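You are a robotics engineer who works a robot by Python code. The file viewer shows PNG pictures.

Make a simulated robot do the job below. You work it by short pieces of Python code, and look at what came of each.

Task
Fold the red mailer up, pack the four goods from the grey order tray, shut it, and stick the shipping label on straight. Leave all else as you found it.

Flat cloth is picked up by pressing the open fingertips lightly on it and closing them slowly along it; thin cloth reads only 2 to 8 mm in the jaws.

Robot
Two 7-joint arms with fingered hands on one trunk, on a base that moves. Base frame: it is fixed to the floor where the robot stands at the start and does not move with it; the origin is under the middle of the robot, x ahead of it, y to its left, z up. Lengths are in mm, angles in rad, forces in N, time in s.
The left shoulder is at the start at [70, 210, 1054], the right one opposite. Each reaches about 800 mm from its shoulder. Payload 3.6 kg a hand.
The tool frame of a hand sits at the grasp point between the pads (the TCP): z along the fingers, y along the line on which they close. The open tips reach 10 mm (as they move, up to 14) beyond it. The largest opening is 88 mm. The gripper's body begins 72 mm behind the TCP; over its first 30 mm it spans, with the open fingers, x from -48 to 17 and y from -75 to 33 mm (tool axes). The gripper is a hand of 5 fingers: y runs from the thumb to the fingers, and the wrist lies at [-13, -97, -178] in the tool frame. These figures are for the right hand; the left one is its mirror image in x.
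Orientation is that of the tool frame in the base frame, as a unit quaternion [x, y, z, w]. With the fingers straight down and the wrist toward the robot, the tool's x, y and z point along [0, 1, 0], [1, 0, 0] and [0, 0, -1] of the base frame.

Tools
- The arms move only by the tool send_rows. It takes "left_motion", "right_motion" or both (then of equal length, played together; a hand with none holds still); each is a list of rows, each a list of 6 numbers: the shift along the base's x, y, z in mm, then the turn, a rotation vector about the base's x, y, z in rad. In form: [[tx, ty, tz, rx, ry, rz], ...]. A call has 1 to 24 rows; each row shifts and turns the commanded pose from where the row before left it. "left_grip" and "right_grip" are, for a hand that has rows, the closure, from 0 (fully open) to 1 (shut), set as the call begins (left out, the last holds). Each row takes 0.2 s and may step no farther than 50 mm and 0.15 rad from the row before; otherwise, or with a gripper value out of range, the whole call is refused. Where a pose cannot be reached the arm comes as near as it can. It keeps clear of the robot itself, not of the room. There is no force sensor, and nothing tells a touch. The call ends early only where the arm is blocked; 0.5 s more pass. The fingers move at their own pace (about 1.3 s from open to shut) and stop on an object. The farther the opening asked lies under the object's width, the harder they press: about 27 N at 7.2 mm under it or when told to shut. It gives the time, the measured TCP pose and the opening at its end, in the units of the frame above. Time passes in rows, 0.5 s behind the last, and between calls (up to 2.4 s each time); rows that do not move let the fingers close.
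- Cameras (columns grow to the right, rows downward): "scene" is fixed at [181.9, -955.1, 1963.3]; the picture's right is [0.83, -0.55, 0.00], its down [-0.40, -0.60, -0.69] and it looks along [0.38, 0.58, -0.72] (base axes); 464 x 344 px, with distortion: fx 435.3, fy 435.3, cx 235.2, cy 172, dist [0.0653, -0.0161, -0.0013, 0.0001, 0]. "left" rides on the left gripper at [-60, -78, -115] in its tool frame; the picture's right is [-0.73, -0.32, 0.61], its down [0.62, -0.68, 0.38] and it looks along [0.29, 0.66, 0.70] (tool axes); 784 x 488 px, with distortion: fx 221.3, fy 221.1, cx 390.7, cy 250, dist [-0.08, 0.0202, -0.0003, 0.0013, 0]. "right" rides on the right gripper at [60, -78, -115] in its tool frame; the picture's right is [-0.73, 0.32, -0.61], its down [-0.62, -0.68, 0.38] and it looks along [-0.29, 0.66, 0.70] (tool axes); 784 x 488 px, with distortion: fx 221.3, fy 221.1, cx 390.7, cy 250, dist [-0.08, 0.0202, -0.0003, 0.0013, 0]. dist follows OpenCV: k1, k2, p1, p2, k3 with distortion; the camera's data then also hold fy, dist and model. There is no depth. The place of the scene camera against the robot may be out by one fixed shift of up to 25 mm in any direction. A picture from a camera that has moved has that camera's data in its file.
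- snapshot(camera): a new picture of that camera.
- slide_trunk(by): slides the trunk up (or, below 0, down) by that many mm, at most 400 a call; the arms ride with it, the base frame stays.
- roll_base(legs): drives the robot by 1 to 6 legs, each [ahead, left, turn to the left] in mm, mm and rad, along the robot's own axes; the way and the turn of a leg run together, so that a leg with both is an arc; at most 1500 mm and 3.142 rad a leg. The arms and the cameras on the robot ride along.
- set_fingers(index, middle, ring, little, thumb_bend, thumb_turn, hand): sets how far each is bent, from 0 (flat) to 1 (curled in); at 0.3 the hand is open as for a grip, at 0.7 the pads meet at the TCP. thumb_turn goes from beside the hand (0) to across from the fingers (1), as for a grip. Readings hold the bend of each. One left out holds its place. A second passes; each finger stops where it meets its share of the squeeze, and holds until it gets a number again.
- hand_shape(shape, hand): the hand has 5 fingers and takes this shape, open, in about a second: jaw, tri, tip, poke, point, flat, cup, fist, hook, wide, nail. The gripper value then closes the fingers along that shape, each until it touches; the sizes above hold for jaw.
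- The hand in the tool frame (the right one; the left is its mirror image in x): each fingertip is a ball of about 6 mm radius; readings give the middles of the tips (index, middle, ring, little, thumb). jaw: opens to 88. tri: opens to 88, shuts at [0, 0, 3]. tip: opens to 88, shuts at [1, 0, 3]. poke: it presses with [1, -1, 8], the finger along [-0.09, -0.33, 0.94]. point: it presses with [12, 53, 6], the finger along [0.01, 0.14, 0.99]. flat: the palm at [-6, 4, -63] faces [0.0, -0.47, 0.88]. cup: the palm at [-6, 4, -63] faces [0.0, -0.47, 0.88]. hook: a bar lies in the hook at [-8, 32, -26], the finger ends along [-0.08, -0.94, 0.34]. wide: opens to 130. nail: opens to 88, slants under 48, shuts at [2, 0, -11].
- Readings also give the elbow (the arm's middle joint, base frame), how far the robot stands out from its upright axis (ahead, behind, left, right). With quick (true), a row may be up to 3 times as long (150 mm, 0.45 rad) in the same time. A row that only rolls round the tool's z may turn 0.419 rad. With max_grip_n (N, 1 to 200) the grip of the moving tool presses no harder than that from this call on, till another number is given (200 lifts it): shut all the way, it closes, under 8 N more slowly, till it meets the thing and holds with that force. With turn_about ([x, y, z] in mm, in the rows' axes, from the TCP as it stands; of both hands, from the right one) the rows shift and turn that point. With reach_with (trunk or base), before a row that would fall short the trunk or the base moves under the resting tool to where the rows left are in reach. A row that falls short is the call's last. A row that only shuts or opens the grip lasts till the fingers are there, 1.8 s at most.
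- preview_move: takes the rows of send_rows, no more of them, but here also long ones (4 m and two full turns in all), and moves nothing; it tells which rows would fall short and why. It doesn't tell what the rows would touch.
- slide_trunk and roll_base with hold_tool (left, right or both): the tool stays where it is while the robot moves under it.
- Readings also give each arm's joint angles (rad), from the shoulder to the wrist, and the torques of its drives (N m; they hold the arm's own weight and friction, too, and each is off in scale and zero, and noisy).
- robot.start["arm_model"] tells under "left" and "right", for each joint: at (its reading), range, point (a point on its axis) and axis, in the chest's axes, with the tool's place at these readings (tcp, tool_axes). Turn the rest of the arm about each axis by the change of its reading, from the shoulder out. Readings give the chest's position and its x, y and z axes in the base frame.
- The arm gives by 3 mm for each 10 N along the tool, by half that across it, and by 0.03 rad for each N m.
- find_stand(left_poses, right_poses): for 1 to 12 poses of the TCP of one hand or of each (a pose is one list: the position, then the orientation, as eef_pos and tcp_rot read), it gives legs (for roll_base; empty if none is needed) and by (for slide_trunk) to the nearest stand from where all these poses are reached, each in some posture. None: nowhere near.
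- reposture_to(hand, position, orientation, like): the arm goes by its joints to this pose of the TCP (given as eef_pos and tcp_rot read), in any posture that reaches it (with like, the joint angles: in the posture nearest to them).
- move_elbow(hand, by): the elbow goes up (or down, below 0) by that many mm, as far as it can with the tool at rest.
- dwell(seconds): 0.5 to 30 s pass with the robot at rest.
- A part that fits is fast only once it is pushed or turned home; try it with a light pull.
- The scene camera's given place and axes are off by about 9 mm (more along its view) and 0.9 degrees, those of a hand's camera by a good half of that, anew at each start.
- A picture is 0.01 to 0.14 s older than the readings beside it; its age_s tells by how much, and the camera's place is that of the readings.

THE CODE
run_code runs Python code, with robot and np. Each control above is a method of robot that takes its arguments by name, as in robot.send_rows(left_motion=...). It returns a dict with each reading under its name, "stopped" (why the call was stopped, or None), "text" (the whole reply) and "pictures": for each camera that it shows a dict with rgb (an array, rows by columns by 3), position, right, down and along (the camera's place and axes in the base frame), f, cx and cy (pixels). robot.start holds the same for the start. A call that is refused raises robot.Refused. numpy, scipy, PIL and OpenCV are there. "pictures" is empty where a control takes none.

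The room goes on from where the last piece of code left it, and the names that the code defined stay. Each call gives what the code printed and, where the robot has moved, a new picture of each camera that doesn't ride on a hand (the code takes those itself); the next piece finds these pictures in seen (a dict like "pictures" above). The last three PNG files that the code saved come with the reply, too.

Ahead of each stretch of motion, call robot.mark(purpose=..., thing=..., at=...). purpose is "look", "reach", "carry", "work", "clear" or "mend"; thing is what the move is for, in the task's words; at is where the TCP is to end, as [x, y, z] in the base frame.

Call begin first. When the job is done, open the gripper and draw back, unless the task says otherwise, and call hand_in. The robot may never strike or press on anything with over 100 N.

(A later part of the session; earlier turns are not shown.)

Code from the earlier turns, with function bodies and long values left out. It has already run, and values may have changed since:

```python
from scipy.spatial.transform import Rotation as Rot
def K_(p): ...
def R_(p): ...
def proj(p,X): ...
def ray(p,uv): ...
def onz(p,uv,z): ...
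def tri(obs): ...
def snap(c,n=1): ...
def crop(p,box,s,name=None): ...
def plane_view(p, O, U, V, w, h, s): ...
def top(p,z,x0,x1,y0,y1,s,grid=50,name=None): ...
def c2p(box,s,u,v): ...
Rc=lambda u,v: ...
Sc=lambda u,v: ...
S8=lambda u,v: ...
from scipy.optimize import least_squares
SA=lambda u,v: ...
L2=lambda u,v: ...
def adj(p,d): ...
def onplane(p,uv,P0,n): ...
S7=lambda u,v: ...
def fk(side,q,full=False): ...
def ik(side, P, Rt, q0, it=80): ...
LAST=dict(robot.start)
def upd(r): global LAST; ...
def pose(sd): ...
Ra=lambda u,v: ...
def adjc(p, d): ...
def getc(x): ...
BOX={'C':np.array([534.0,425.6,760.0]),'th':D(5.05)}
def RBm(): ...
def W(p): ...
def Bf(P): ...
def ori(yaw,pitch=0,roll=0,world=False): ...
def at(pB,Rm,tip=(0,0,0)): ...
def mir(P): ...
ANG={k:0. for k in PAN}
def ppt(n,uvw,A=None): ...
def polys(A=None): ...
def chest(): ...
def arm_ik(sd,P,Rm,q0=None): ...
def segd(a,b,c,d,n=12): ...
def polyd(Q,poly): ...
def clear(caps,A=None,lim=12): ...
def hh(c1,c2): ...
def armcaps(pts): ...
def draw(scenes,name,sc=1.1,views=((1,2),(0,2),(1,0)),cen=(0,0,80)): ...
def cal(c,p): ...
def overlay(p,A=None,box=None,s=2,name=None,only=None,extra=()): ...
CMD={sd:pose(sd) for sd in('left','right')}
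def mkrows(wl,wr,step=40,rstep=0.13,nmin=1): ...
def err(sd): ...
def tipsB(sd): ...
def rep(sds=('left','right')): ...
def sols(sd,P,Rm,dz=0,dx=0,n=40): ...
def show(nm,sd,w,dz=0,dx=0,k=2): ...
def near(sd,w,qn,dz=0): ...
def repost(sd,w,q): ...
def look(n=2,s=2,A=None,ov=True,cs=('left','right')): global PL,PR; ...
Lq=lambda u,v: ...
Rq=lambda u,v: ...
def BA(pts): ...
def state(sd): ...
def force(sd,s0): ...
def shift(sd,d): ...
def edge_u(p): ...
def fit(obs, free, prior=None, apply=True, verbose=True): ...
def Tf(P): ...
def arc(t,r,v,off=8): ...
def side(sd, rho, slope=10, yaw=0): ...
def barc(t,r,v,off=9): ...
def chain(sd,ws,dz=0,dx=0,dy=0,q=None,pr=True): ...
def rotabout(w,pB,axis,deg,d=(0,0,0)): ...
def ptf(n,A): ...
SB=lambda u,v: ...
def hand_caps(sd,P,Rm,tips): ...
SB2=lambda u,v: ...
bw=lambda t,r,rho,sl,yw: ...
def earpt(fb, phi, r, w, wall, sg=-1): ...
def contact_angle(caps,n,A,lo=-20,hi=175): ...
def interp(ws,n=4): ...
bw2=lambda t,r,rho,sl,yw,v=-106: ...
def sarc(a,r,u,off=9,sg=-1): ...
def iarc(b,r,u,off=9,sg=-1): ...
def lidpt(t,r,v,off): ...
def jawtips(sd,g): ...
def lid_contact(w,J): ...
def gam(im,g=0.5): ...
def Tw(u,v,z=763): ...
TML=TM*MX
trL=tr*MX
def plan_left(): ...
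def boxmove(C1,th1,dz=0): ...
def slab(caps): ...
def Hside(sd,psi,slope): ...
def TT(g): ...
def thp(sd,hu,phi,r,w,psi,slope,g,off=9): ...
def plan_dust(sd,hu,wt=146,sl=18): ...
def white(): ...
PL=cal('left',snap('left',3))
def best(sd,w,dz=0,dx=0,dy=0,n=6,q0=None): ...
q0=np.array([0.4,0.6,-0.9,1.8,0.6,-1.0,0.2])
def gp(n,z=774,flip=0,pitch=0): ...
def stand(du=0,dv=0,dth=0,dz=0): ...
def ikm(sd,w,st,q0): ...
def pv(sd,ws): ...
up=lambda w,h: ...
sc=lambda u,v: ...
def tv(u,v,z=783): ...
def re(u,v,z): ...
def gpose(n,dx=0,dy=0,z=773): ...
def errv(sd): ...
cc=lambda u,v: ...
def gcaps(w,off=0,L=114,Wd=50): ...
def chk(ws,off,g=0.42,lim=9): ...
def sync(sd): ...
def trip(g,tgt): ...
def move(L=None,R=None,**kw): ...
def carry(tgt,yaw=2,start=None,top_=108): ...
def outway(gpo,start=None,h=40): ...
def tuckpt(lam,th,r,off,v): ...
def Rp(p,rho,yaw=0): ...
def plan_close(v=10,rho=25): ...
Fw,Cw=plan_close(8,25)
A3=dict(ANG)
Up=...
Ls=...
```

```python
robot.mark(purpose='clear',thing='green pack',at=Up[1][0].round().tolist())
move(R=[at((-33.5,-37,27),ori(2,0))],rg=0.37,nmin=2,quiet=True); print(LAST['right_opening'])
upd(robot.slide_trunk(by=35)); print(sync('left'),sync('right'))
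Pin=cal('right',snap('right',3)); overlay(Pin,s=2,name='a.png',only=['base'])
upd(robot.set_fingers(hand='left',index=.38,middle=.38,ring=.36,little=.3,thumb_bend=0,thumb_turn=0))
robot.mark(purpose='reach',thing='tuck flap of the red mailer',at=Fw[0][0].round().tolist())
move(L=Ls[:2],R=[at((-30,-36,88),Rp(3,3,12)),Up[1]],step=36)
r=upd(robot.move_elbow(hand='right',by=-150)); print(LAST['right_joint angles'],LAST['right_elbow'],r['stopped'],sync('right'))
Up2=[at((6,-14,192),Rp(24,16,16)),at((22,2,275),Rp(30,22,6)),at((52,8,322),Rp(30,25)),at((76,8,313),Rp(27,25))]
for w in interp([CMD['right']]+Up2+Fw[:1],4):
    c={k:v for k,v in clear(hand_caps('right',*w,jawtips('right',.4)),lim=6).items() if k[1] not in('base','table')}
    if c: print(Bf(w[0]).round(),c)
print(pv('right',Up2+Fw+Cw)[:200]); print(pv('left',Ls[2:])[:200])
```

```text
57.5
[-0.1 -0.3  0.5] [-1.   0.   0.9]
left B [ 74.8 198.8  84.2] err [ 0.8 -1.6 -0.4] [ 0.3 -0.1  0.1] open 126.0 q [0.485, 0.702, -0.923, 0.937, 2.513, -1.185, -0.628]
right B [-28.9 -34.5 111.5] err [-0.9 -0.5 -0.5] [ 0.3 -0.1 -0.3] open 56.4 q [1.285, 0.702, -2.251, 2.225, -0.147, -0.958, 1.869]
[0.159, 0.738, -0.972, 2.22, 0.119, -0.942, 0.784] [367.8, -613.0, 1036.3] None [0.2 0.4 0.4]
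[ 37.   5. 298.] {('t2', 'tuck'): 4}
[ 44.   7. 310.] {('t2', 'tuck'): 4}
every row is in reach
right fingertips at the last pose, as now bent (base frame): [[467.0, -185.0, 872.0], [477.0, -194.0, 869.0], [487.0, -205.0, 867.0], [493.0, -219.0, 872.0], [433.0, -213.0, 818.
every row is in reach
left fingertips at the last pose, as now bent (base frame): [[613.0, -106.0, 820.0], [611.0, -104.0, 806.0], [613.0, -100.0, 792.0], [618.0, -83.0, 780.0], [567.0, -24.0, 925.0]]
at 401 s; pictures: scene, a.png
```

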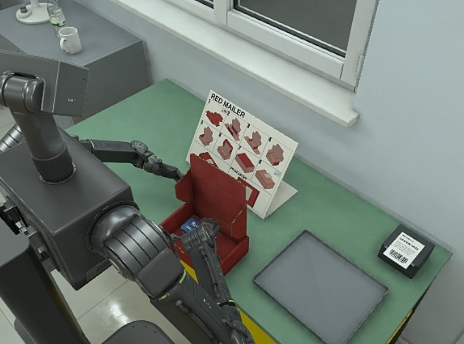

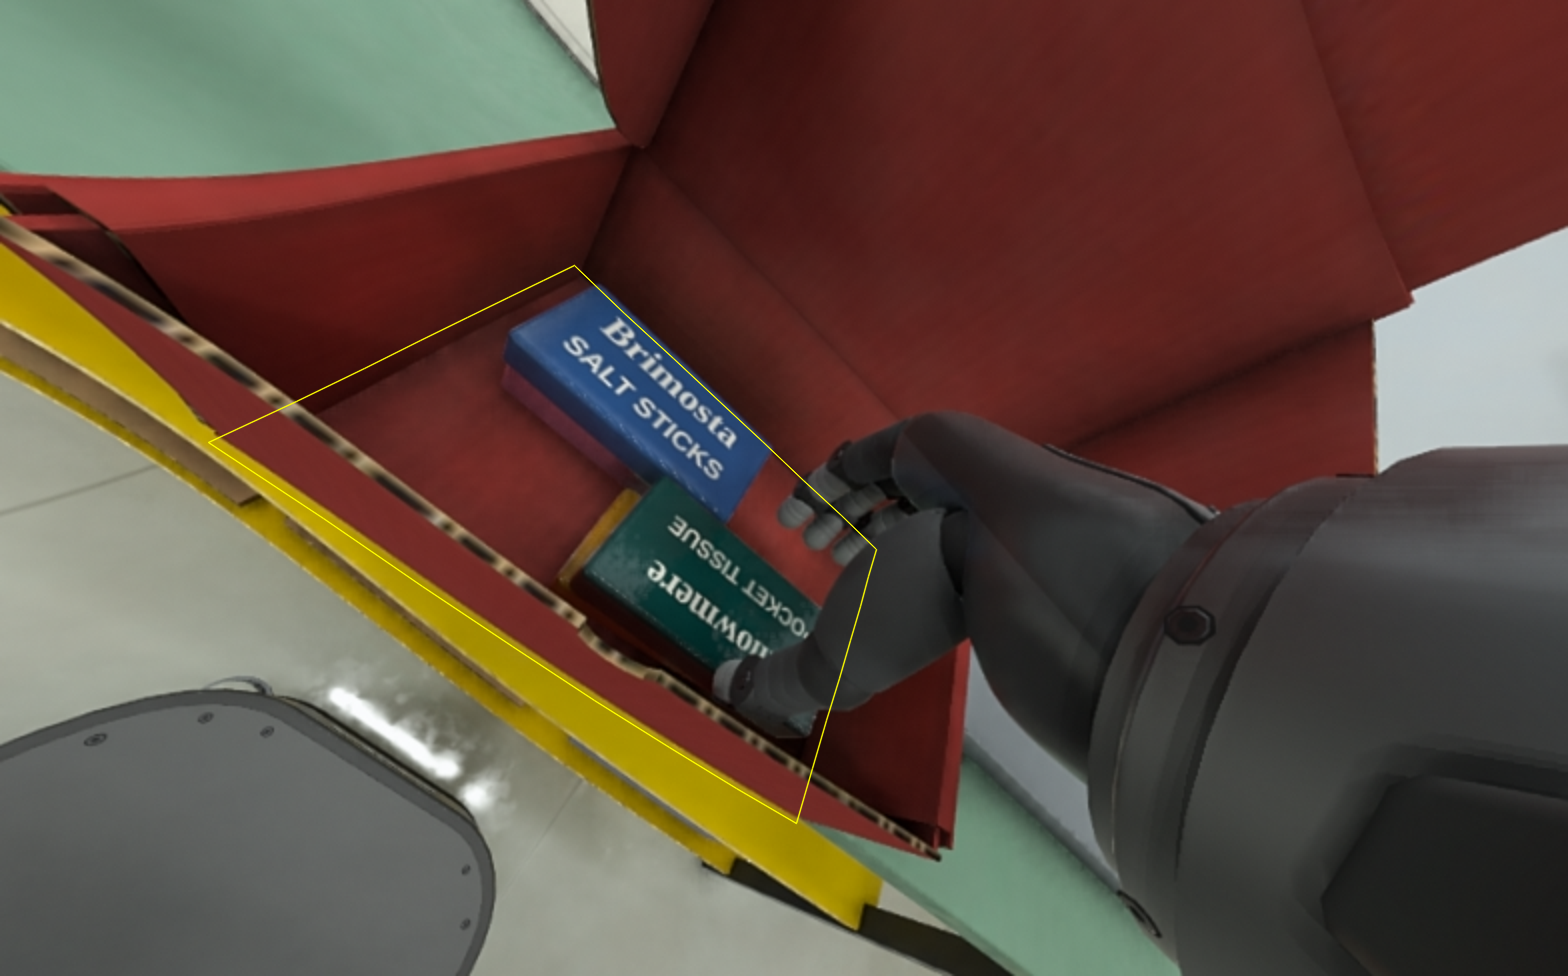

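```python
Up2=[at((6,-14,192),Rp(24,16,16)),at((18,2,280),Rp(30,22,6)),at((46,8,326),Rp(30,25)),at((77,8,316),Rp(27,25))]
Lw=[Ls[2],at((104,100,46),side('left',86,10,5),TML),Ls[3],at((97,54,44),side('left',86,10,6),TML)]
move(L=Lw,R=Up2,rg=0.45,step=34)
print(tipsB('left'),tipsB('right'))
look(3,2)
```

```text
left B [63.9 76.3 58.9] err [-0.2  0.4 -0.8] [0.5 0.1 0.2] open 126.0 q [0.424, 0.436, -0.864, 0.885, 2.426, -1.049, -0.49]
right B [ 77.5   6.1 317.8] err [ 0.5 -1.9  1.8] [-0.1 -0.2  0.2] open 47.4 q [0.337, 0.393, -0.71, 2.372, 0.028, -1.237, 0.948]
[[ 97.8  53.4  56.3]
 [ 96.5  55.4  42.1]
 [ 99.   57.6  29. ]
 [109.1  72.9  17. ]
 [ 77.1 144.8 161.6]] [[104.   11.2 331.3]
 [107.   -1.4 325.5]
 [109.5 -14.5 323.6]
 [109.3 -31.2 327.3]
 [ 52.4   7.3 301.8]]
at 403 s; pictures: scene, l.png, r.png
```

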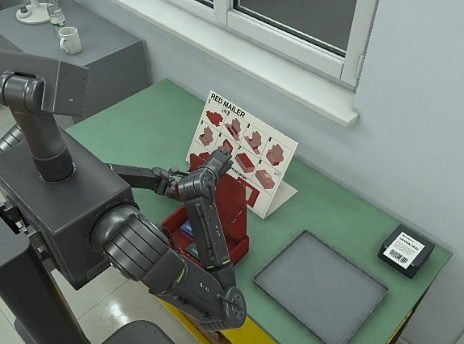

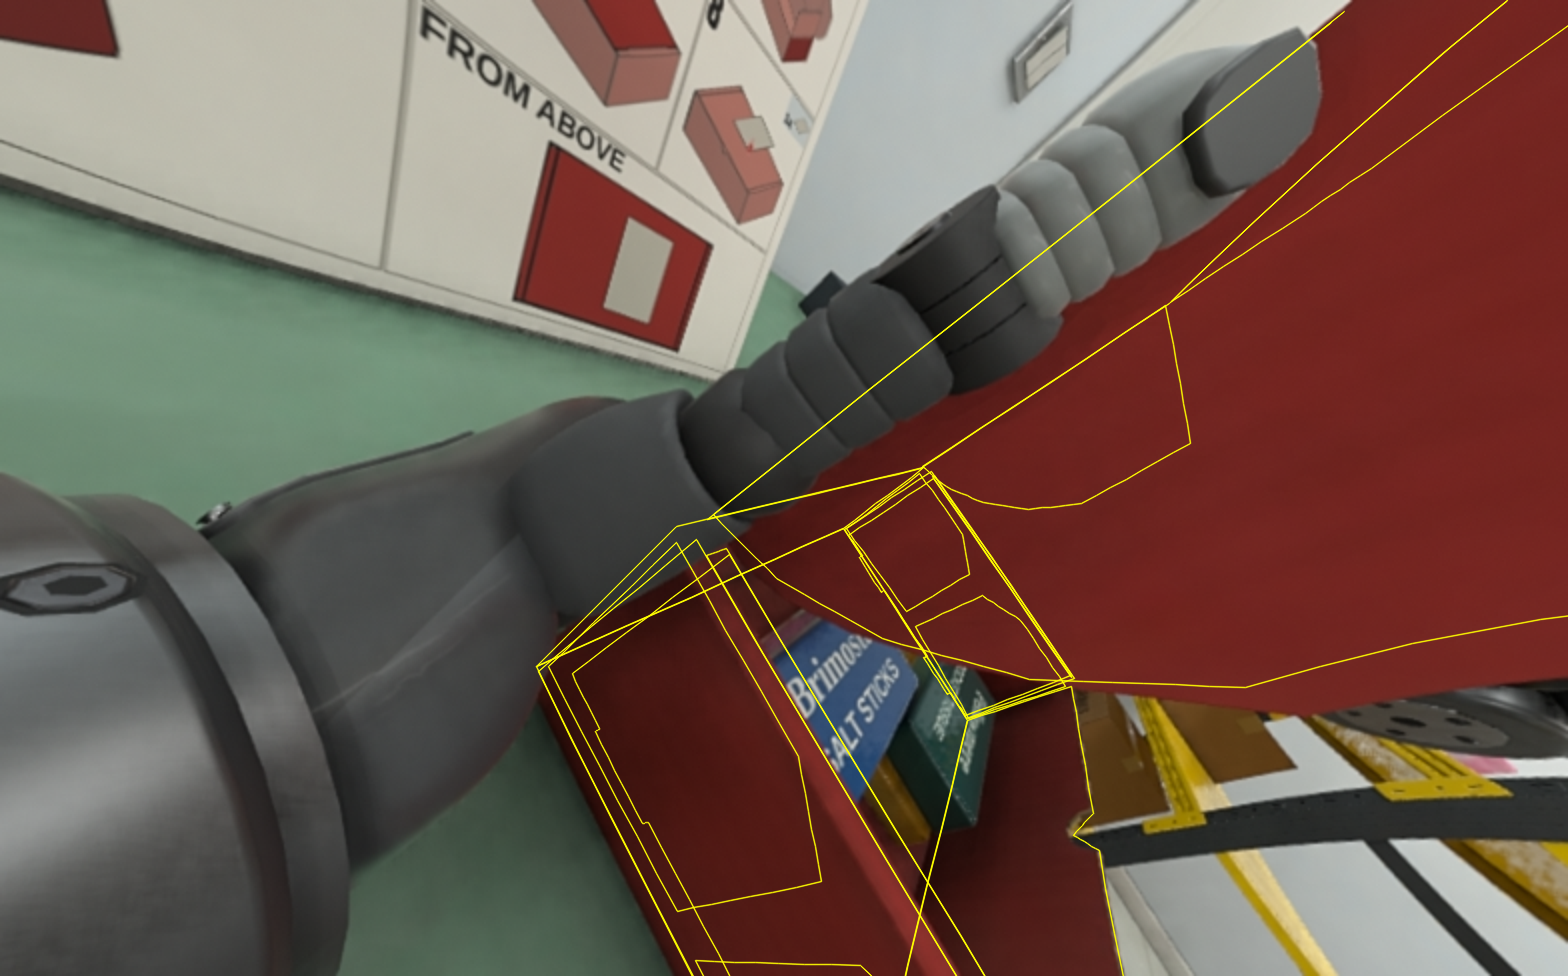

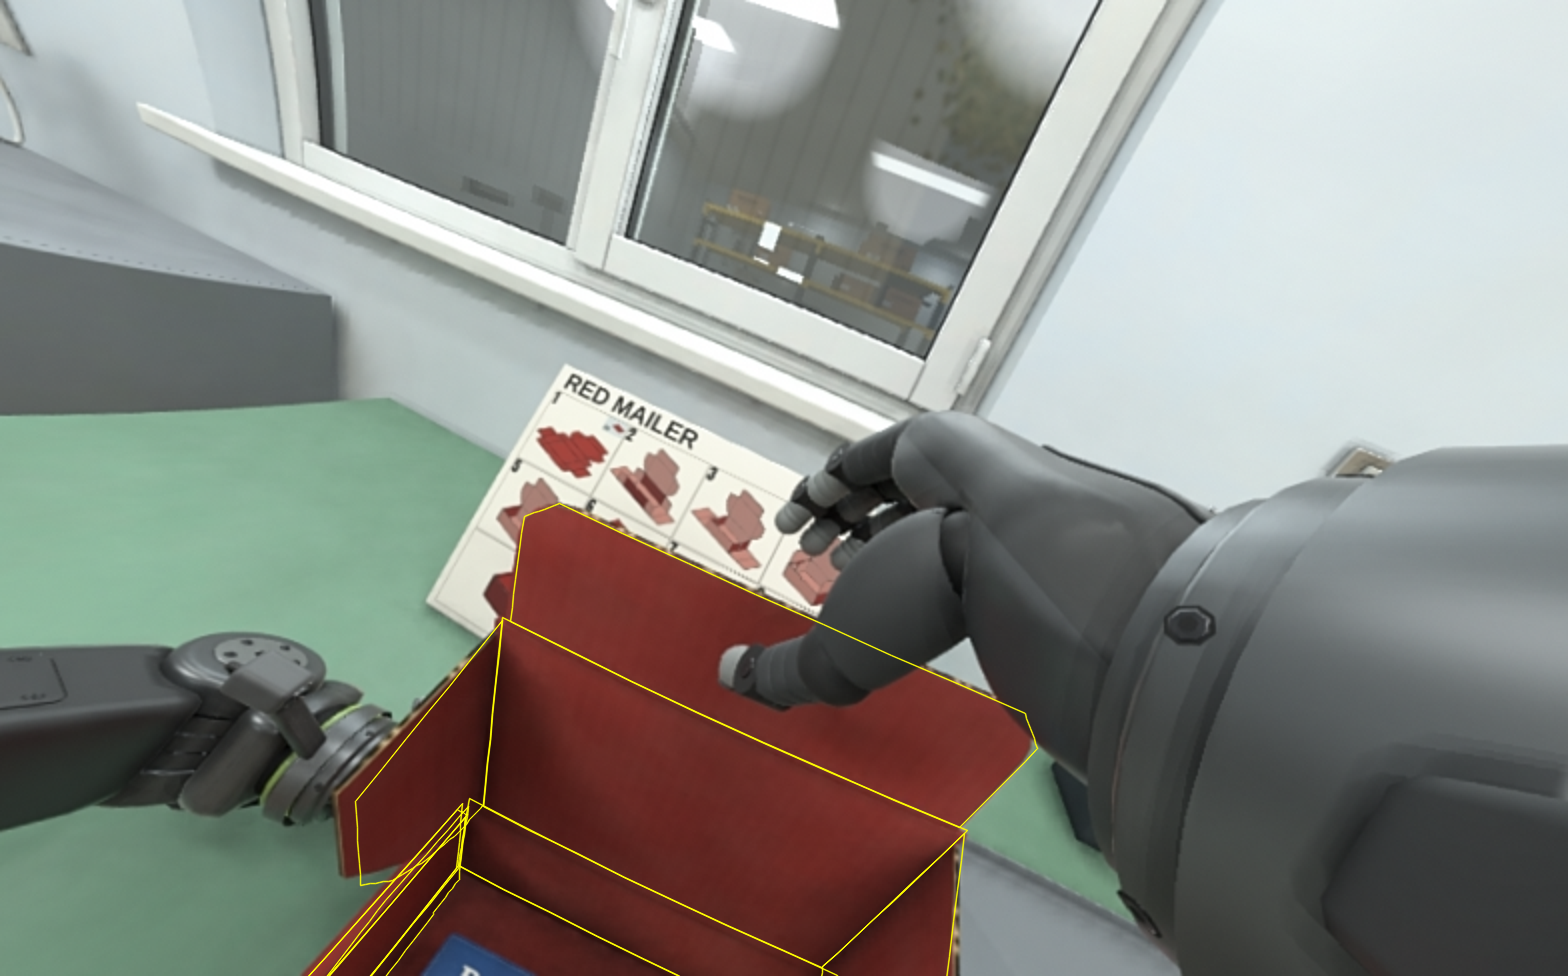

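```python
Pcard3=cal('left',snap('left',10)); PR=cal('right',snap('right',8))
overlay(PR,box=(150,290,290,470),s=7,name='a.png',only=['duL','lid']); overlay(PR,box=(420,390,540,488),s=8,name='b.png',only=['duR','lid'])
print(ANG['duL'],ANG['duR'],ANG['lid'])
```

```text
91.66650178807124 95.48535930920468 3.9056967489270464
at 403 s; pictures: a.png, b.png
```

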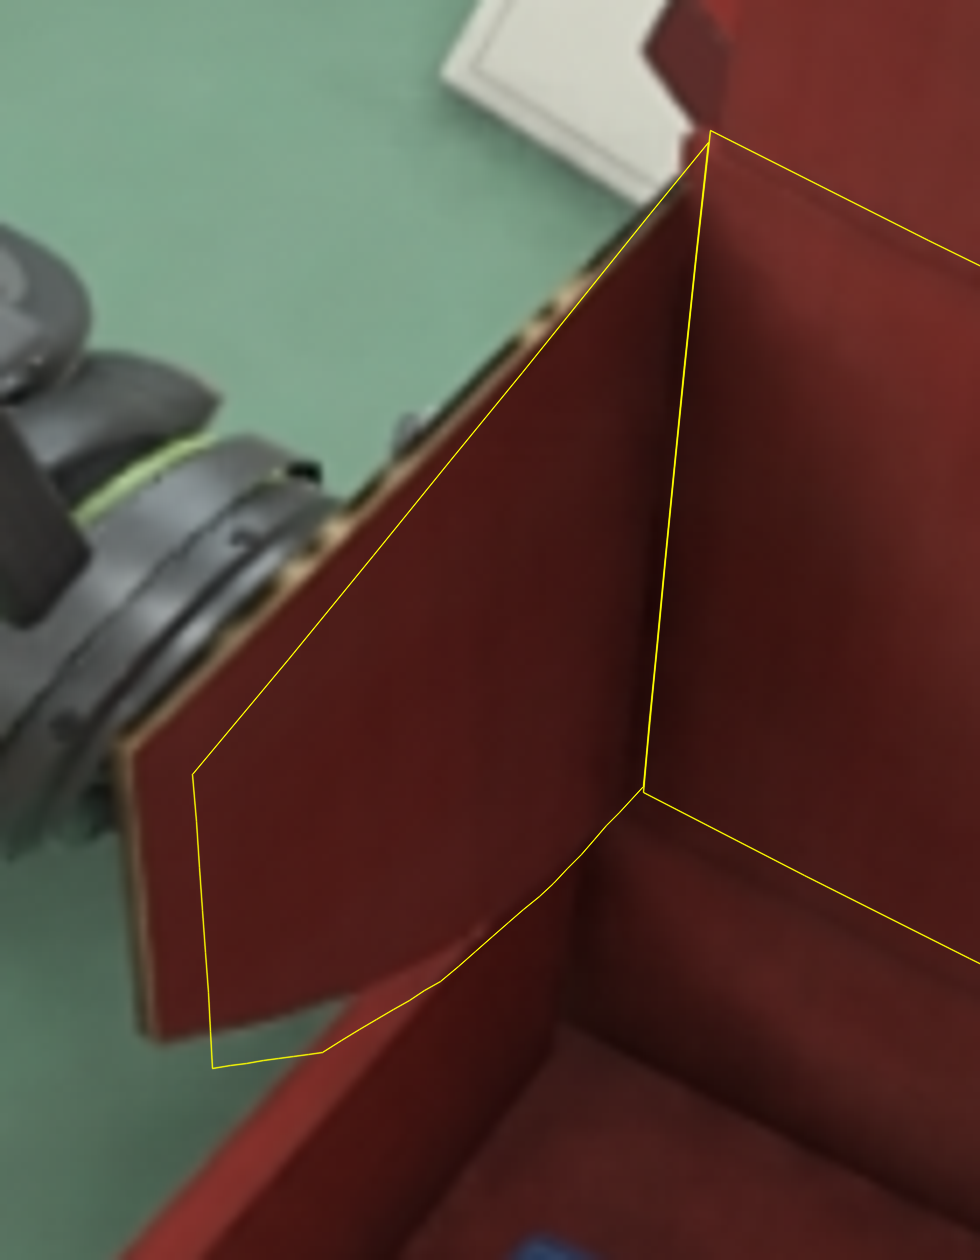

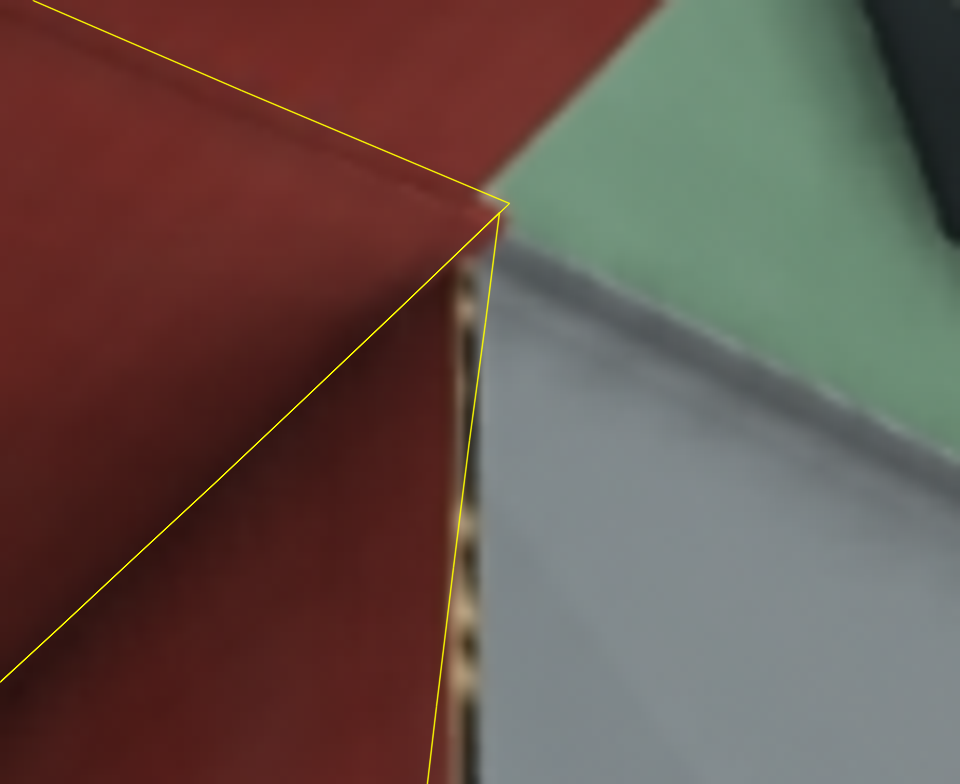

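```python
ca=lambda u,v:c2p((150,290,),7,u,v)
fit([(PR,ca(133,752),'duL',(288,183)),(PR,ca(158,1043),'duL',(228,184)),(PL,L2(1300,714),'duL',(228,184,-3))],['duL'])
for a in (84,88,92,96):
    ANG['duR']=a; print(a,[(proj(PR,W(ppt('duR',q)))[0]*1).round(1).tolist() for q in ((311,-114),(302,-141),(295,-162))])
print(c2p((420,390),8,452,270),c2p((420,390),8,448,780))
print(LAST['left_bend'],LAST['left_fingertips'])
```

```text
{'duL': 86.0} res [ 1.4  0.6 11.5]
84 [[477.2, 420.7], [479.6, 461.3], [482.3, 500.8]]
88 [[477.2, 420.7], [477.5, 460.6], [478.2, 499.4]]
92 [[477.2, 420.7], [475.4, 459.7], [474.1, 497.5]]
96 [[477.2, 420.7], [473.3, 458.6], [469.9, 495.2]]
[476.0625, 423.3125] [475.5625, 487.0625]
[0.38, 0.38, 0.36, 0.3, 0.0, 0.04] [[-4.4, 40.7, 2.6], [9.9, 40.9, 3.0], [22.9, 44.2, 1.2], [36.5, 47.3, -15.7], [-90.0, -39.1, -76.0]]
at 403 s; pictures: none, as the robot has not moved
```

```python
ANG['duR']=90
Fo=[(1.3,0,18),(-4,25,28),(-10,50,38),(-16,75,49),(-20,98,58)]
Fw=[at(tuckpt(l,t,48,1.5,10),Rp(p,25),(0,0,3)) for l,t,p in Fo]
t=pv('right',Fw); print(t[:100]); assert 'every row' in t
robot.mark(purpose='work',thing='tuck flap of the red mailer',at=Fw[-1][0].round().tolist())
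move(R=Fw[:1],step=14,rg=0.6)
move(R=[CMD['right']],rg=1.0,max_grip_n=22)
print(LAST['right_fingertips'],tipsB('right'))
sR=state('right')
move(R=Fw[1:3],step=8,rstep=0.06)
print(LAST['right_fingertips'],tipsB('right'),force('right',sR))
ANG['lid']=-10+2.6; ANG['tuck']=50
look(3,2,cs=('right',)); SS=cal('scene',snap('scene',3)); overlay(SS,box=(130,110,300,290),s=6,name='s.png');
```

```text
every row is in reach
right fingertips at the last pose, as now bent (base frame): [[636.0, -138.0, 
right B [ 83.2   7.6 287.8] err [ 0.2 -1.2 -0.2] [-0.1 -0.1  0.3] open 34.6 q [0.363, 0.372, -0.695, 2.286, 0.148, -1.302, 0.946]
right B [ 83.1   7.3 287.3] err [ 0.1 -1.5 -0.7] [-0.3 -0.2  0.4] open 0.0 q [0.363, 0.374, -0.696, 2.286, 0.15, -1.302, 0.944]
[[5.6, 5.9, 4.2], [-8.7, 2.6, 1.4], [-23.3, -1.4, 0.1], [-34.7, 0.0, -10.7], [1.7, -5.3, 1.5]] [[ 89.1  14.2 287.7]
 [ 87.1  -0.  283.5]
 [ 85.  -13.8 277.5]
 [ 84.9 -28.7 282.8]
 [ 78.2   9.4 285. ]]
right B [ 83.    6.7 282.4] err [-0.6 -2.1  7.6] [-0.1 -0.4  0.4] open 0.0 q [0.161, 0.426, -0.737, 2.279, -0.255, -0.862, 0.99]
[[5.1, 7.2, 4.6], [-7.7, 3.7, 2.1], [-23.3, -1.4, 0.1], [-35.8, -0.2, -9.9], [2.4, -3.8, 2.3]] [[ 89.8  13.3 285.3]
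 [ 89.1   0.6 280.7]
 [ 88.2 -14.4 273.8]
 [ 86.9 -29.9 277.5]
 [ 80.6   9.8 279.2]] (array([ 3.3,  1.9, 15.4]), array([ 0.7,  0.8, -5.5]))
at 409 s; pictures: scene, r.png, s.png
```

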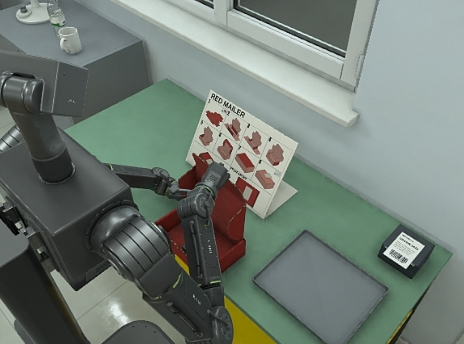

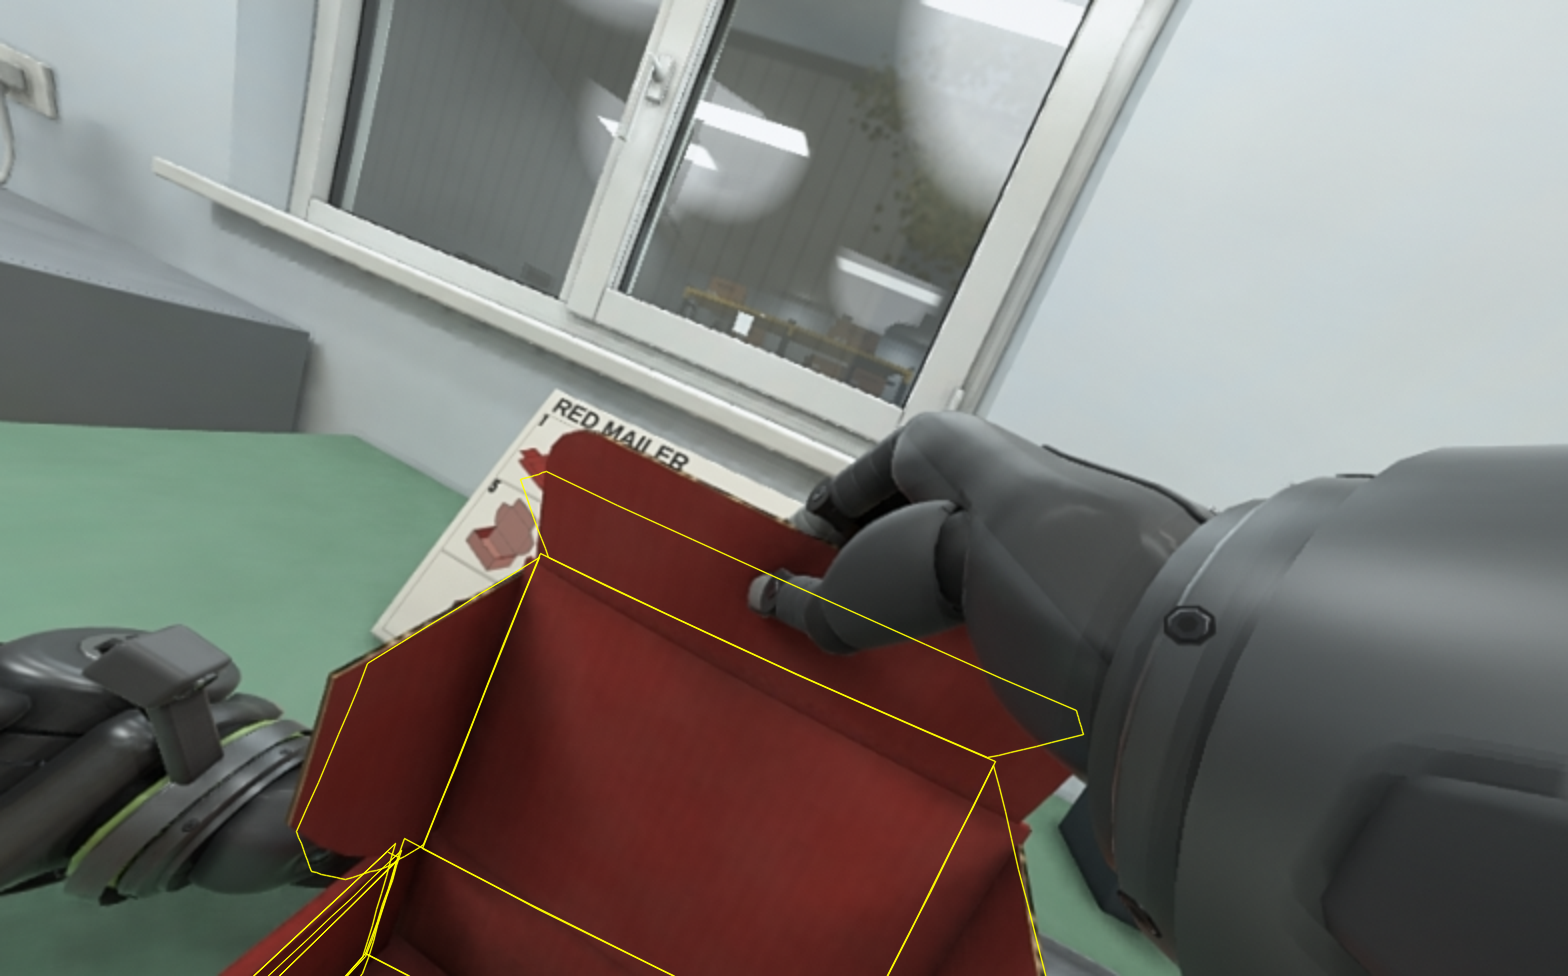

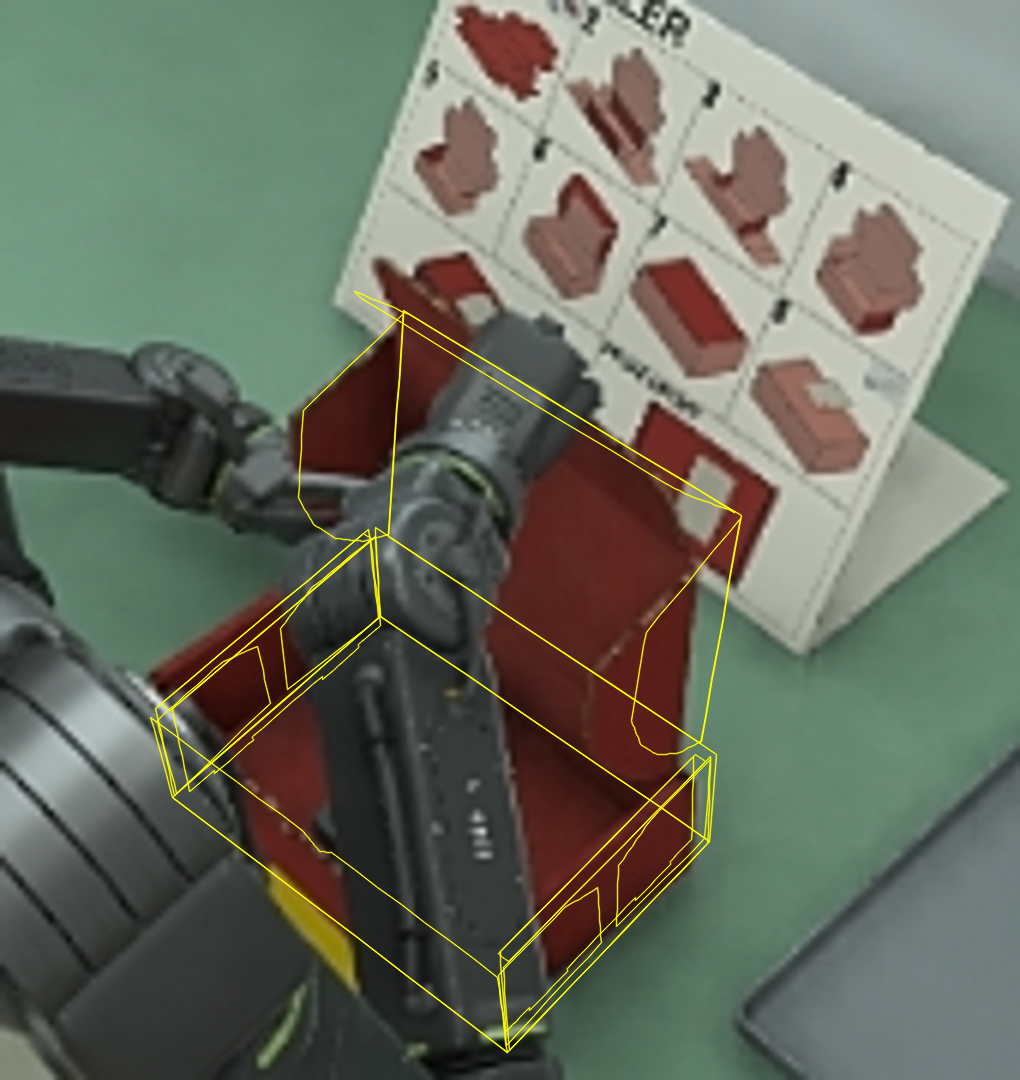

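```python
cs_=lambda u,v:c2p((130,110),6,u,v)
obs=[(PR,L2(540,556),'lid',(321,114)),(PR,L2(1030,829),'lid',(321,-114)),(PR,L2(582,431),'tuck',(391,96)),(PR,L2(331,676),'duL',(288,183)),(PR,L2(290,822),'duL',(228,184)),(SS,cs_(695,865),'base',(85,-127,-3)),(SS,cs_(152,672),'base',(-83,126,78)),(SS,cs_(378,262),'tuck',(391,96))]
Cb,thb=BOX['C'].copy(),BOX['th']
fit(obs,['x','y','th','lid','tuck'])
overlay(PL,s=2,name='l.png'); overlay(PR,s=2,name='r.png'); overlay(SS,box=(130,110,300,290),s=6,name='s.png');
print(Tf(BOX['C']),tipsB('left'),tipsB('right'))
```

```text
{'x': 531.4, 'y': -172.5, 'th': 9.4, 'lid': 0.2, 'tuck': 19.4} res [2.9 1.7 2.1 1.8 1.1 0.6 0.9 0.5]
[[  68.9 -849.9]] [[ 92.9  52.   55.4]
 [ 91.3  53.8  41.2]
 [ 93.6  56.3  28.1]
 [101.5  72.8  16.1]
 [ 60.3 139.8 160.7]] [[ 89.5  13.5 285.3]
 [ 90.4   0.8 280.7]
 [ 91.5 -14.2 273.8]
 [ 92.3 -29.8 277.5]
 [ 80.8   8.8 279.2]]
at 409 s; pictures: l.png, r.png, s.png
```

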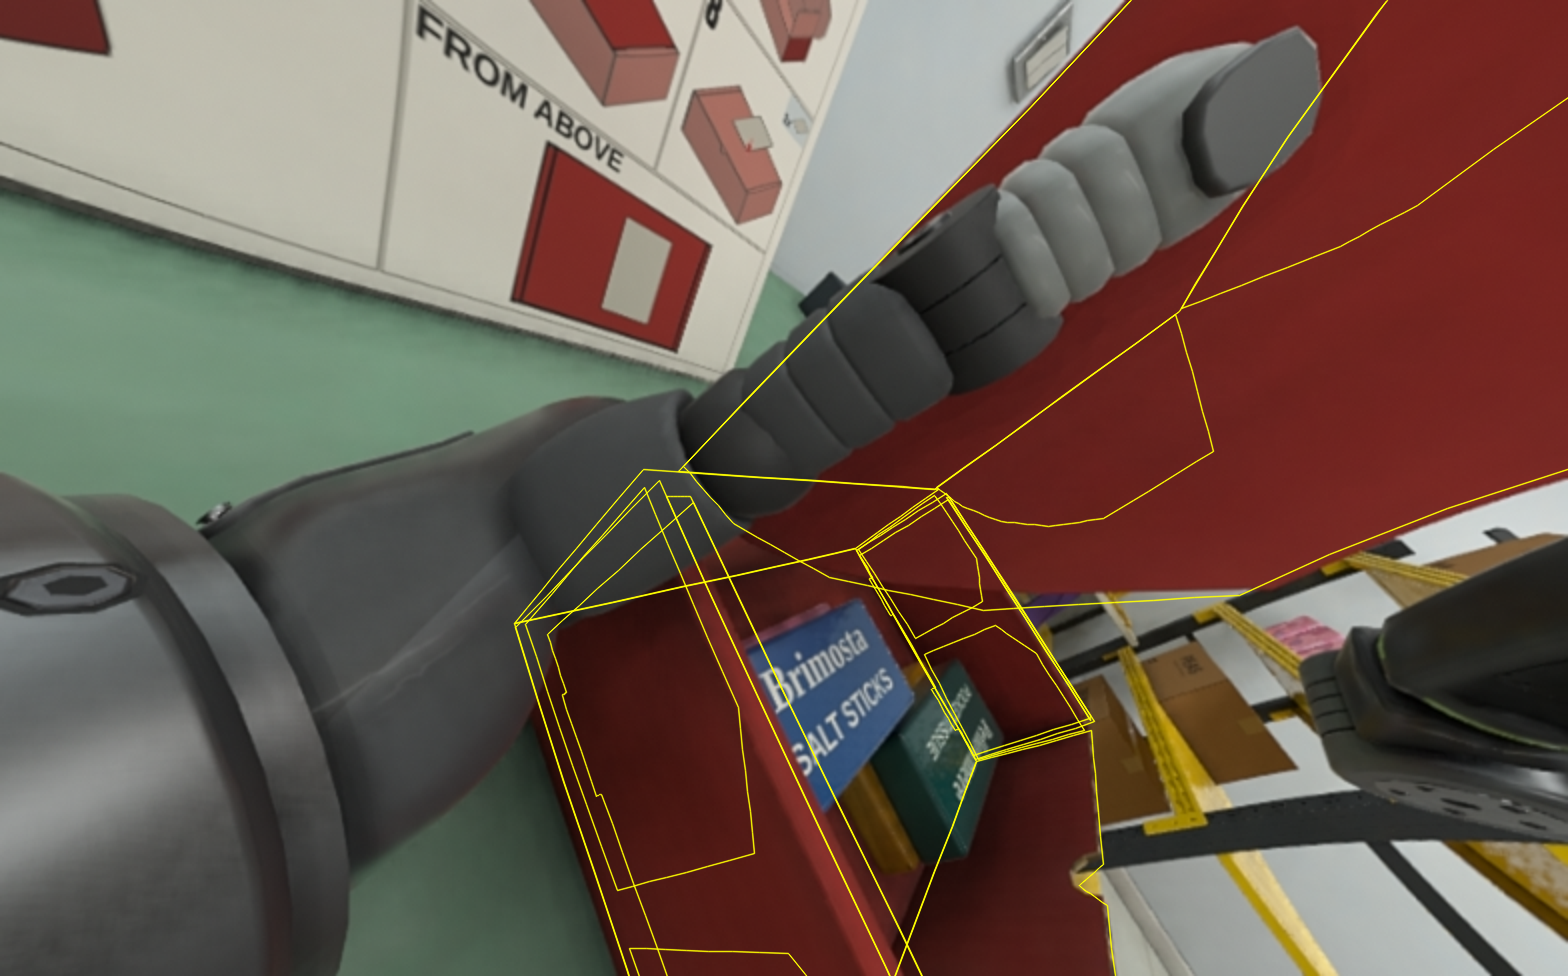

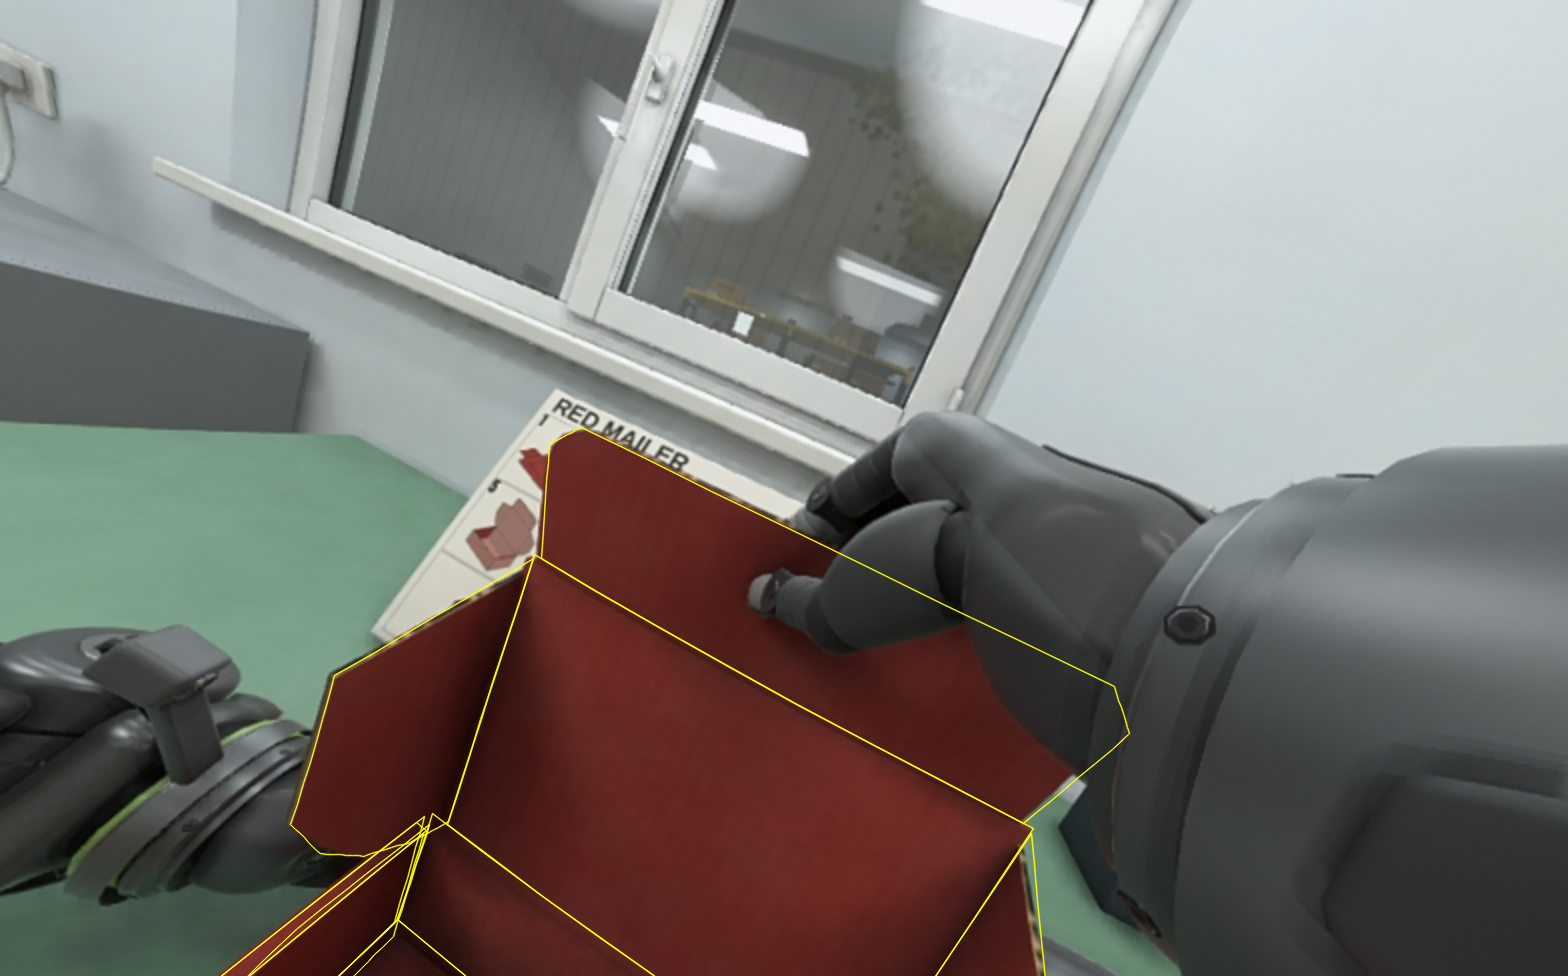

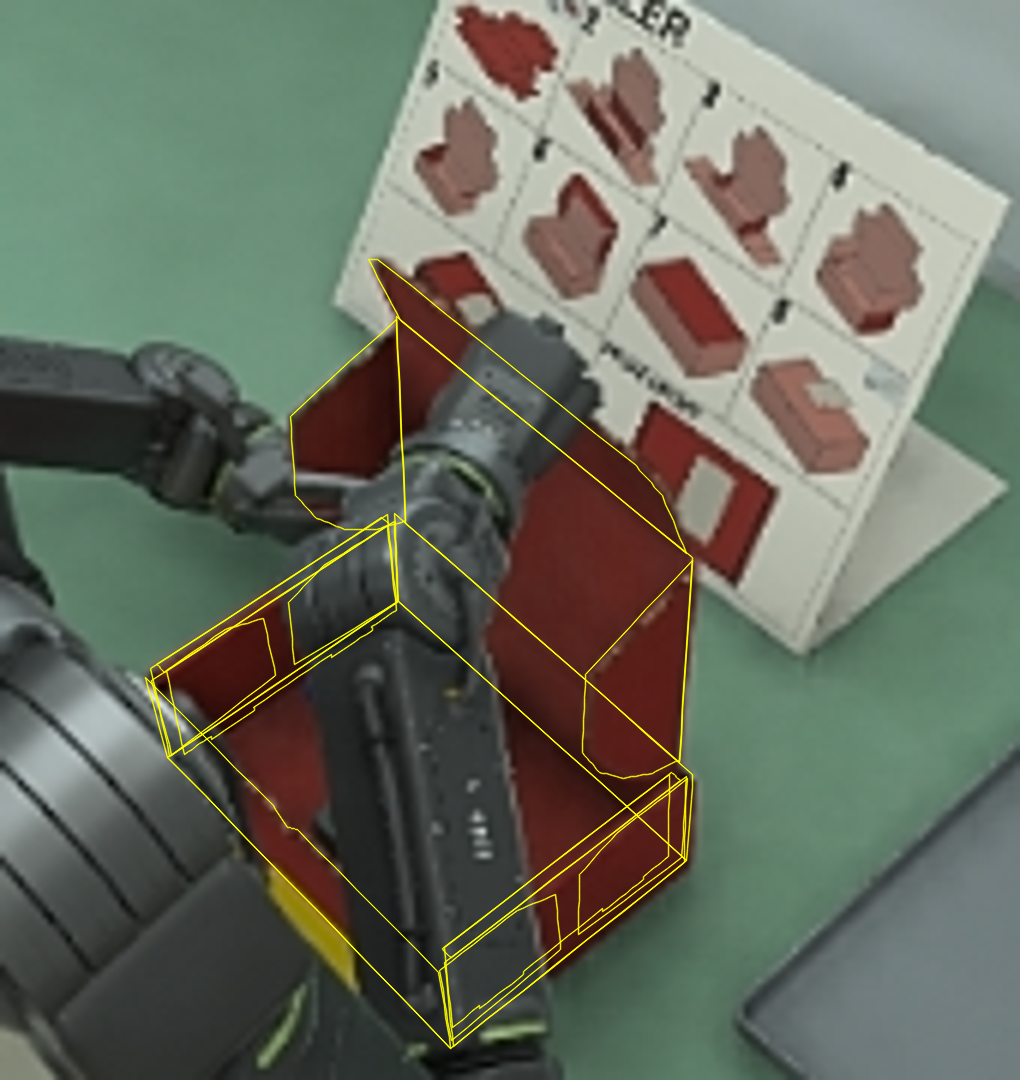

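```python
print(Bf(CMD['right'][0]+CMD['right'][1]@[0,0,3]),Bf(pose('right')[0]+pose('right')[1]@[0,0,3]),tuckpt(-2.4,19.4,45,1.5,8))
dn=np.array([0,0,-7.])
Fo=[(-7,45,46),(-13,70,52)]
Fw=[at(tuckpt(l,t,45,1.5,9)+dn,Rp(p,25,6),(0,0,3)) for l,t,p in Fo]
t=pv('right',Fw); print(t[:100]); assert 'every row' in t
move(R=Fw,step=5,rstep=0.04,rg=1.0,max_grip_n=27)
print(LAST['right_fingertips'],tipsB('right'),force('right',sR))
ANG['lid']=-13+2.6; ANG['tuck']=70
look(3,2,cs=('right',)); SS=cal('scene',snap('scene',3)); overlay(SS,box=(130,110,300,290),s=6,name='s.png');
```

```text
[ 85.386   9.597 272.707] [ 85.046   7.478 280.266] [ 82.051   8.    280.749]
every row is in reach
right fingertips at the last pose, as now bent (base frame): [[617.0, -144.0, 
right B [ 82.8   7.7 260.2] err [-1.5  0.2  6.5] [-0.8 -0.8  0.3] open 0.0 q [-0.058, 0.326, -0.656, 2.149, -0.723, -0.461, 1.133]
[[4.9, 5.9, 3.3], [-7.3, 4.7, 3.0], [-22.1, 3.7, 0.8], [-36.3, 3.6, -9.7], [2.4, -3.8, 2.3]] [[ 86.5  14.1 264.3]
 [ 90.8   3.2 260.5]
 [ 95.2 -10.8 257.3]
 [ 94.2 -28.2 259.6]
 [ 81.   10.6 256.5]] (array([15.5,  7.1, 13.1]), array([  0.2,   1. , -26.5]))
at 411 s; pictures: scene, r.png, s.png
```

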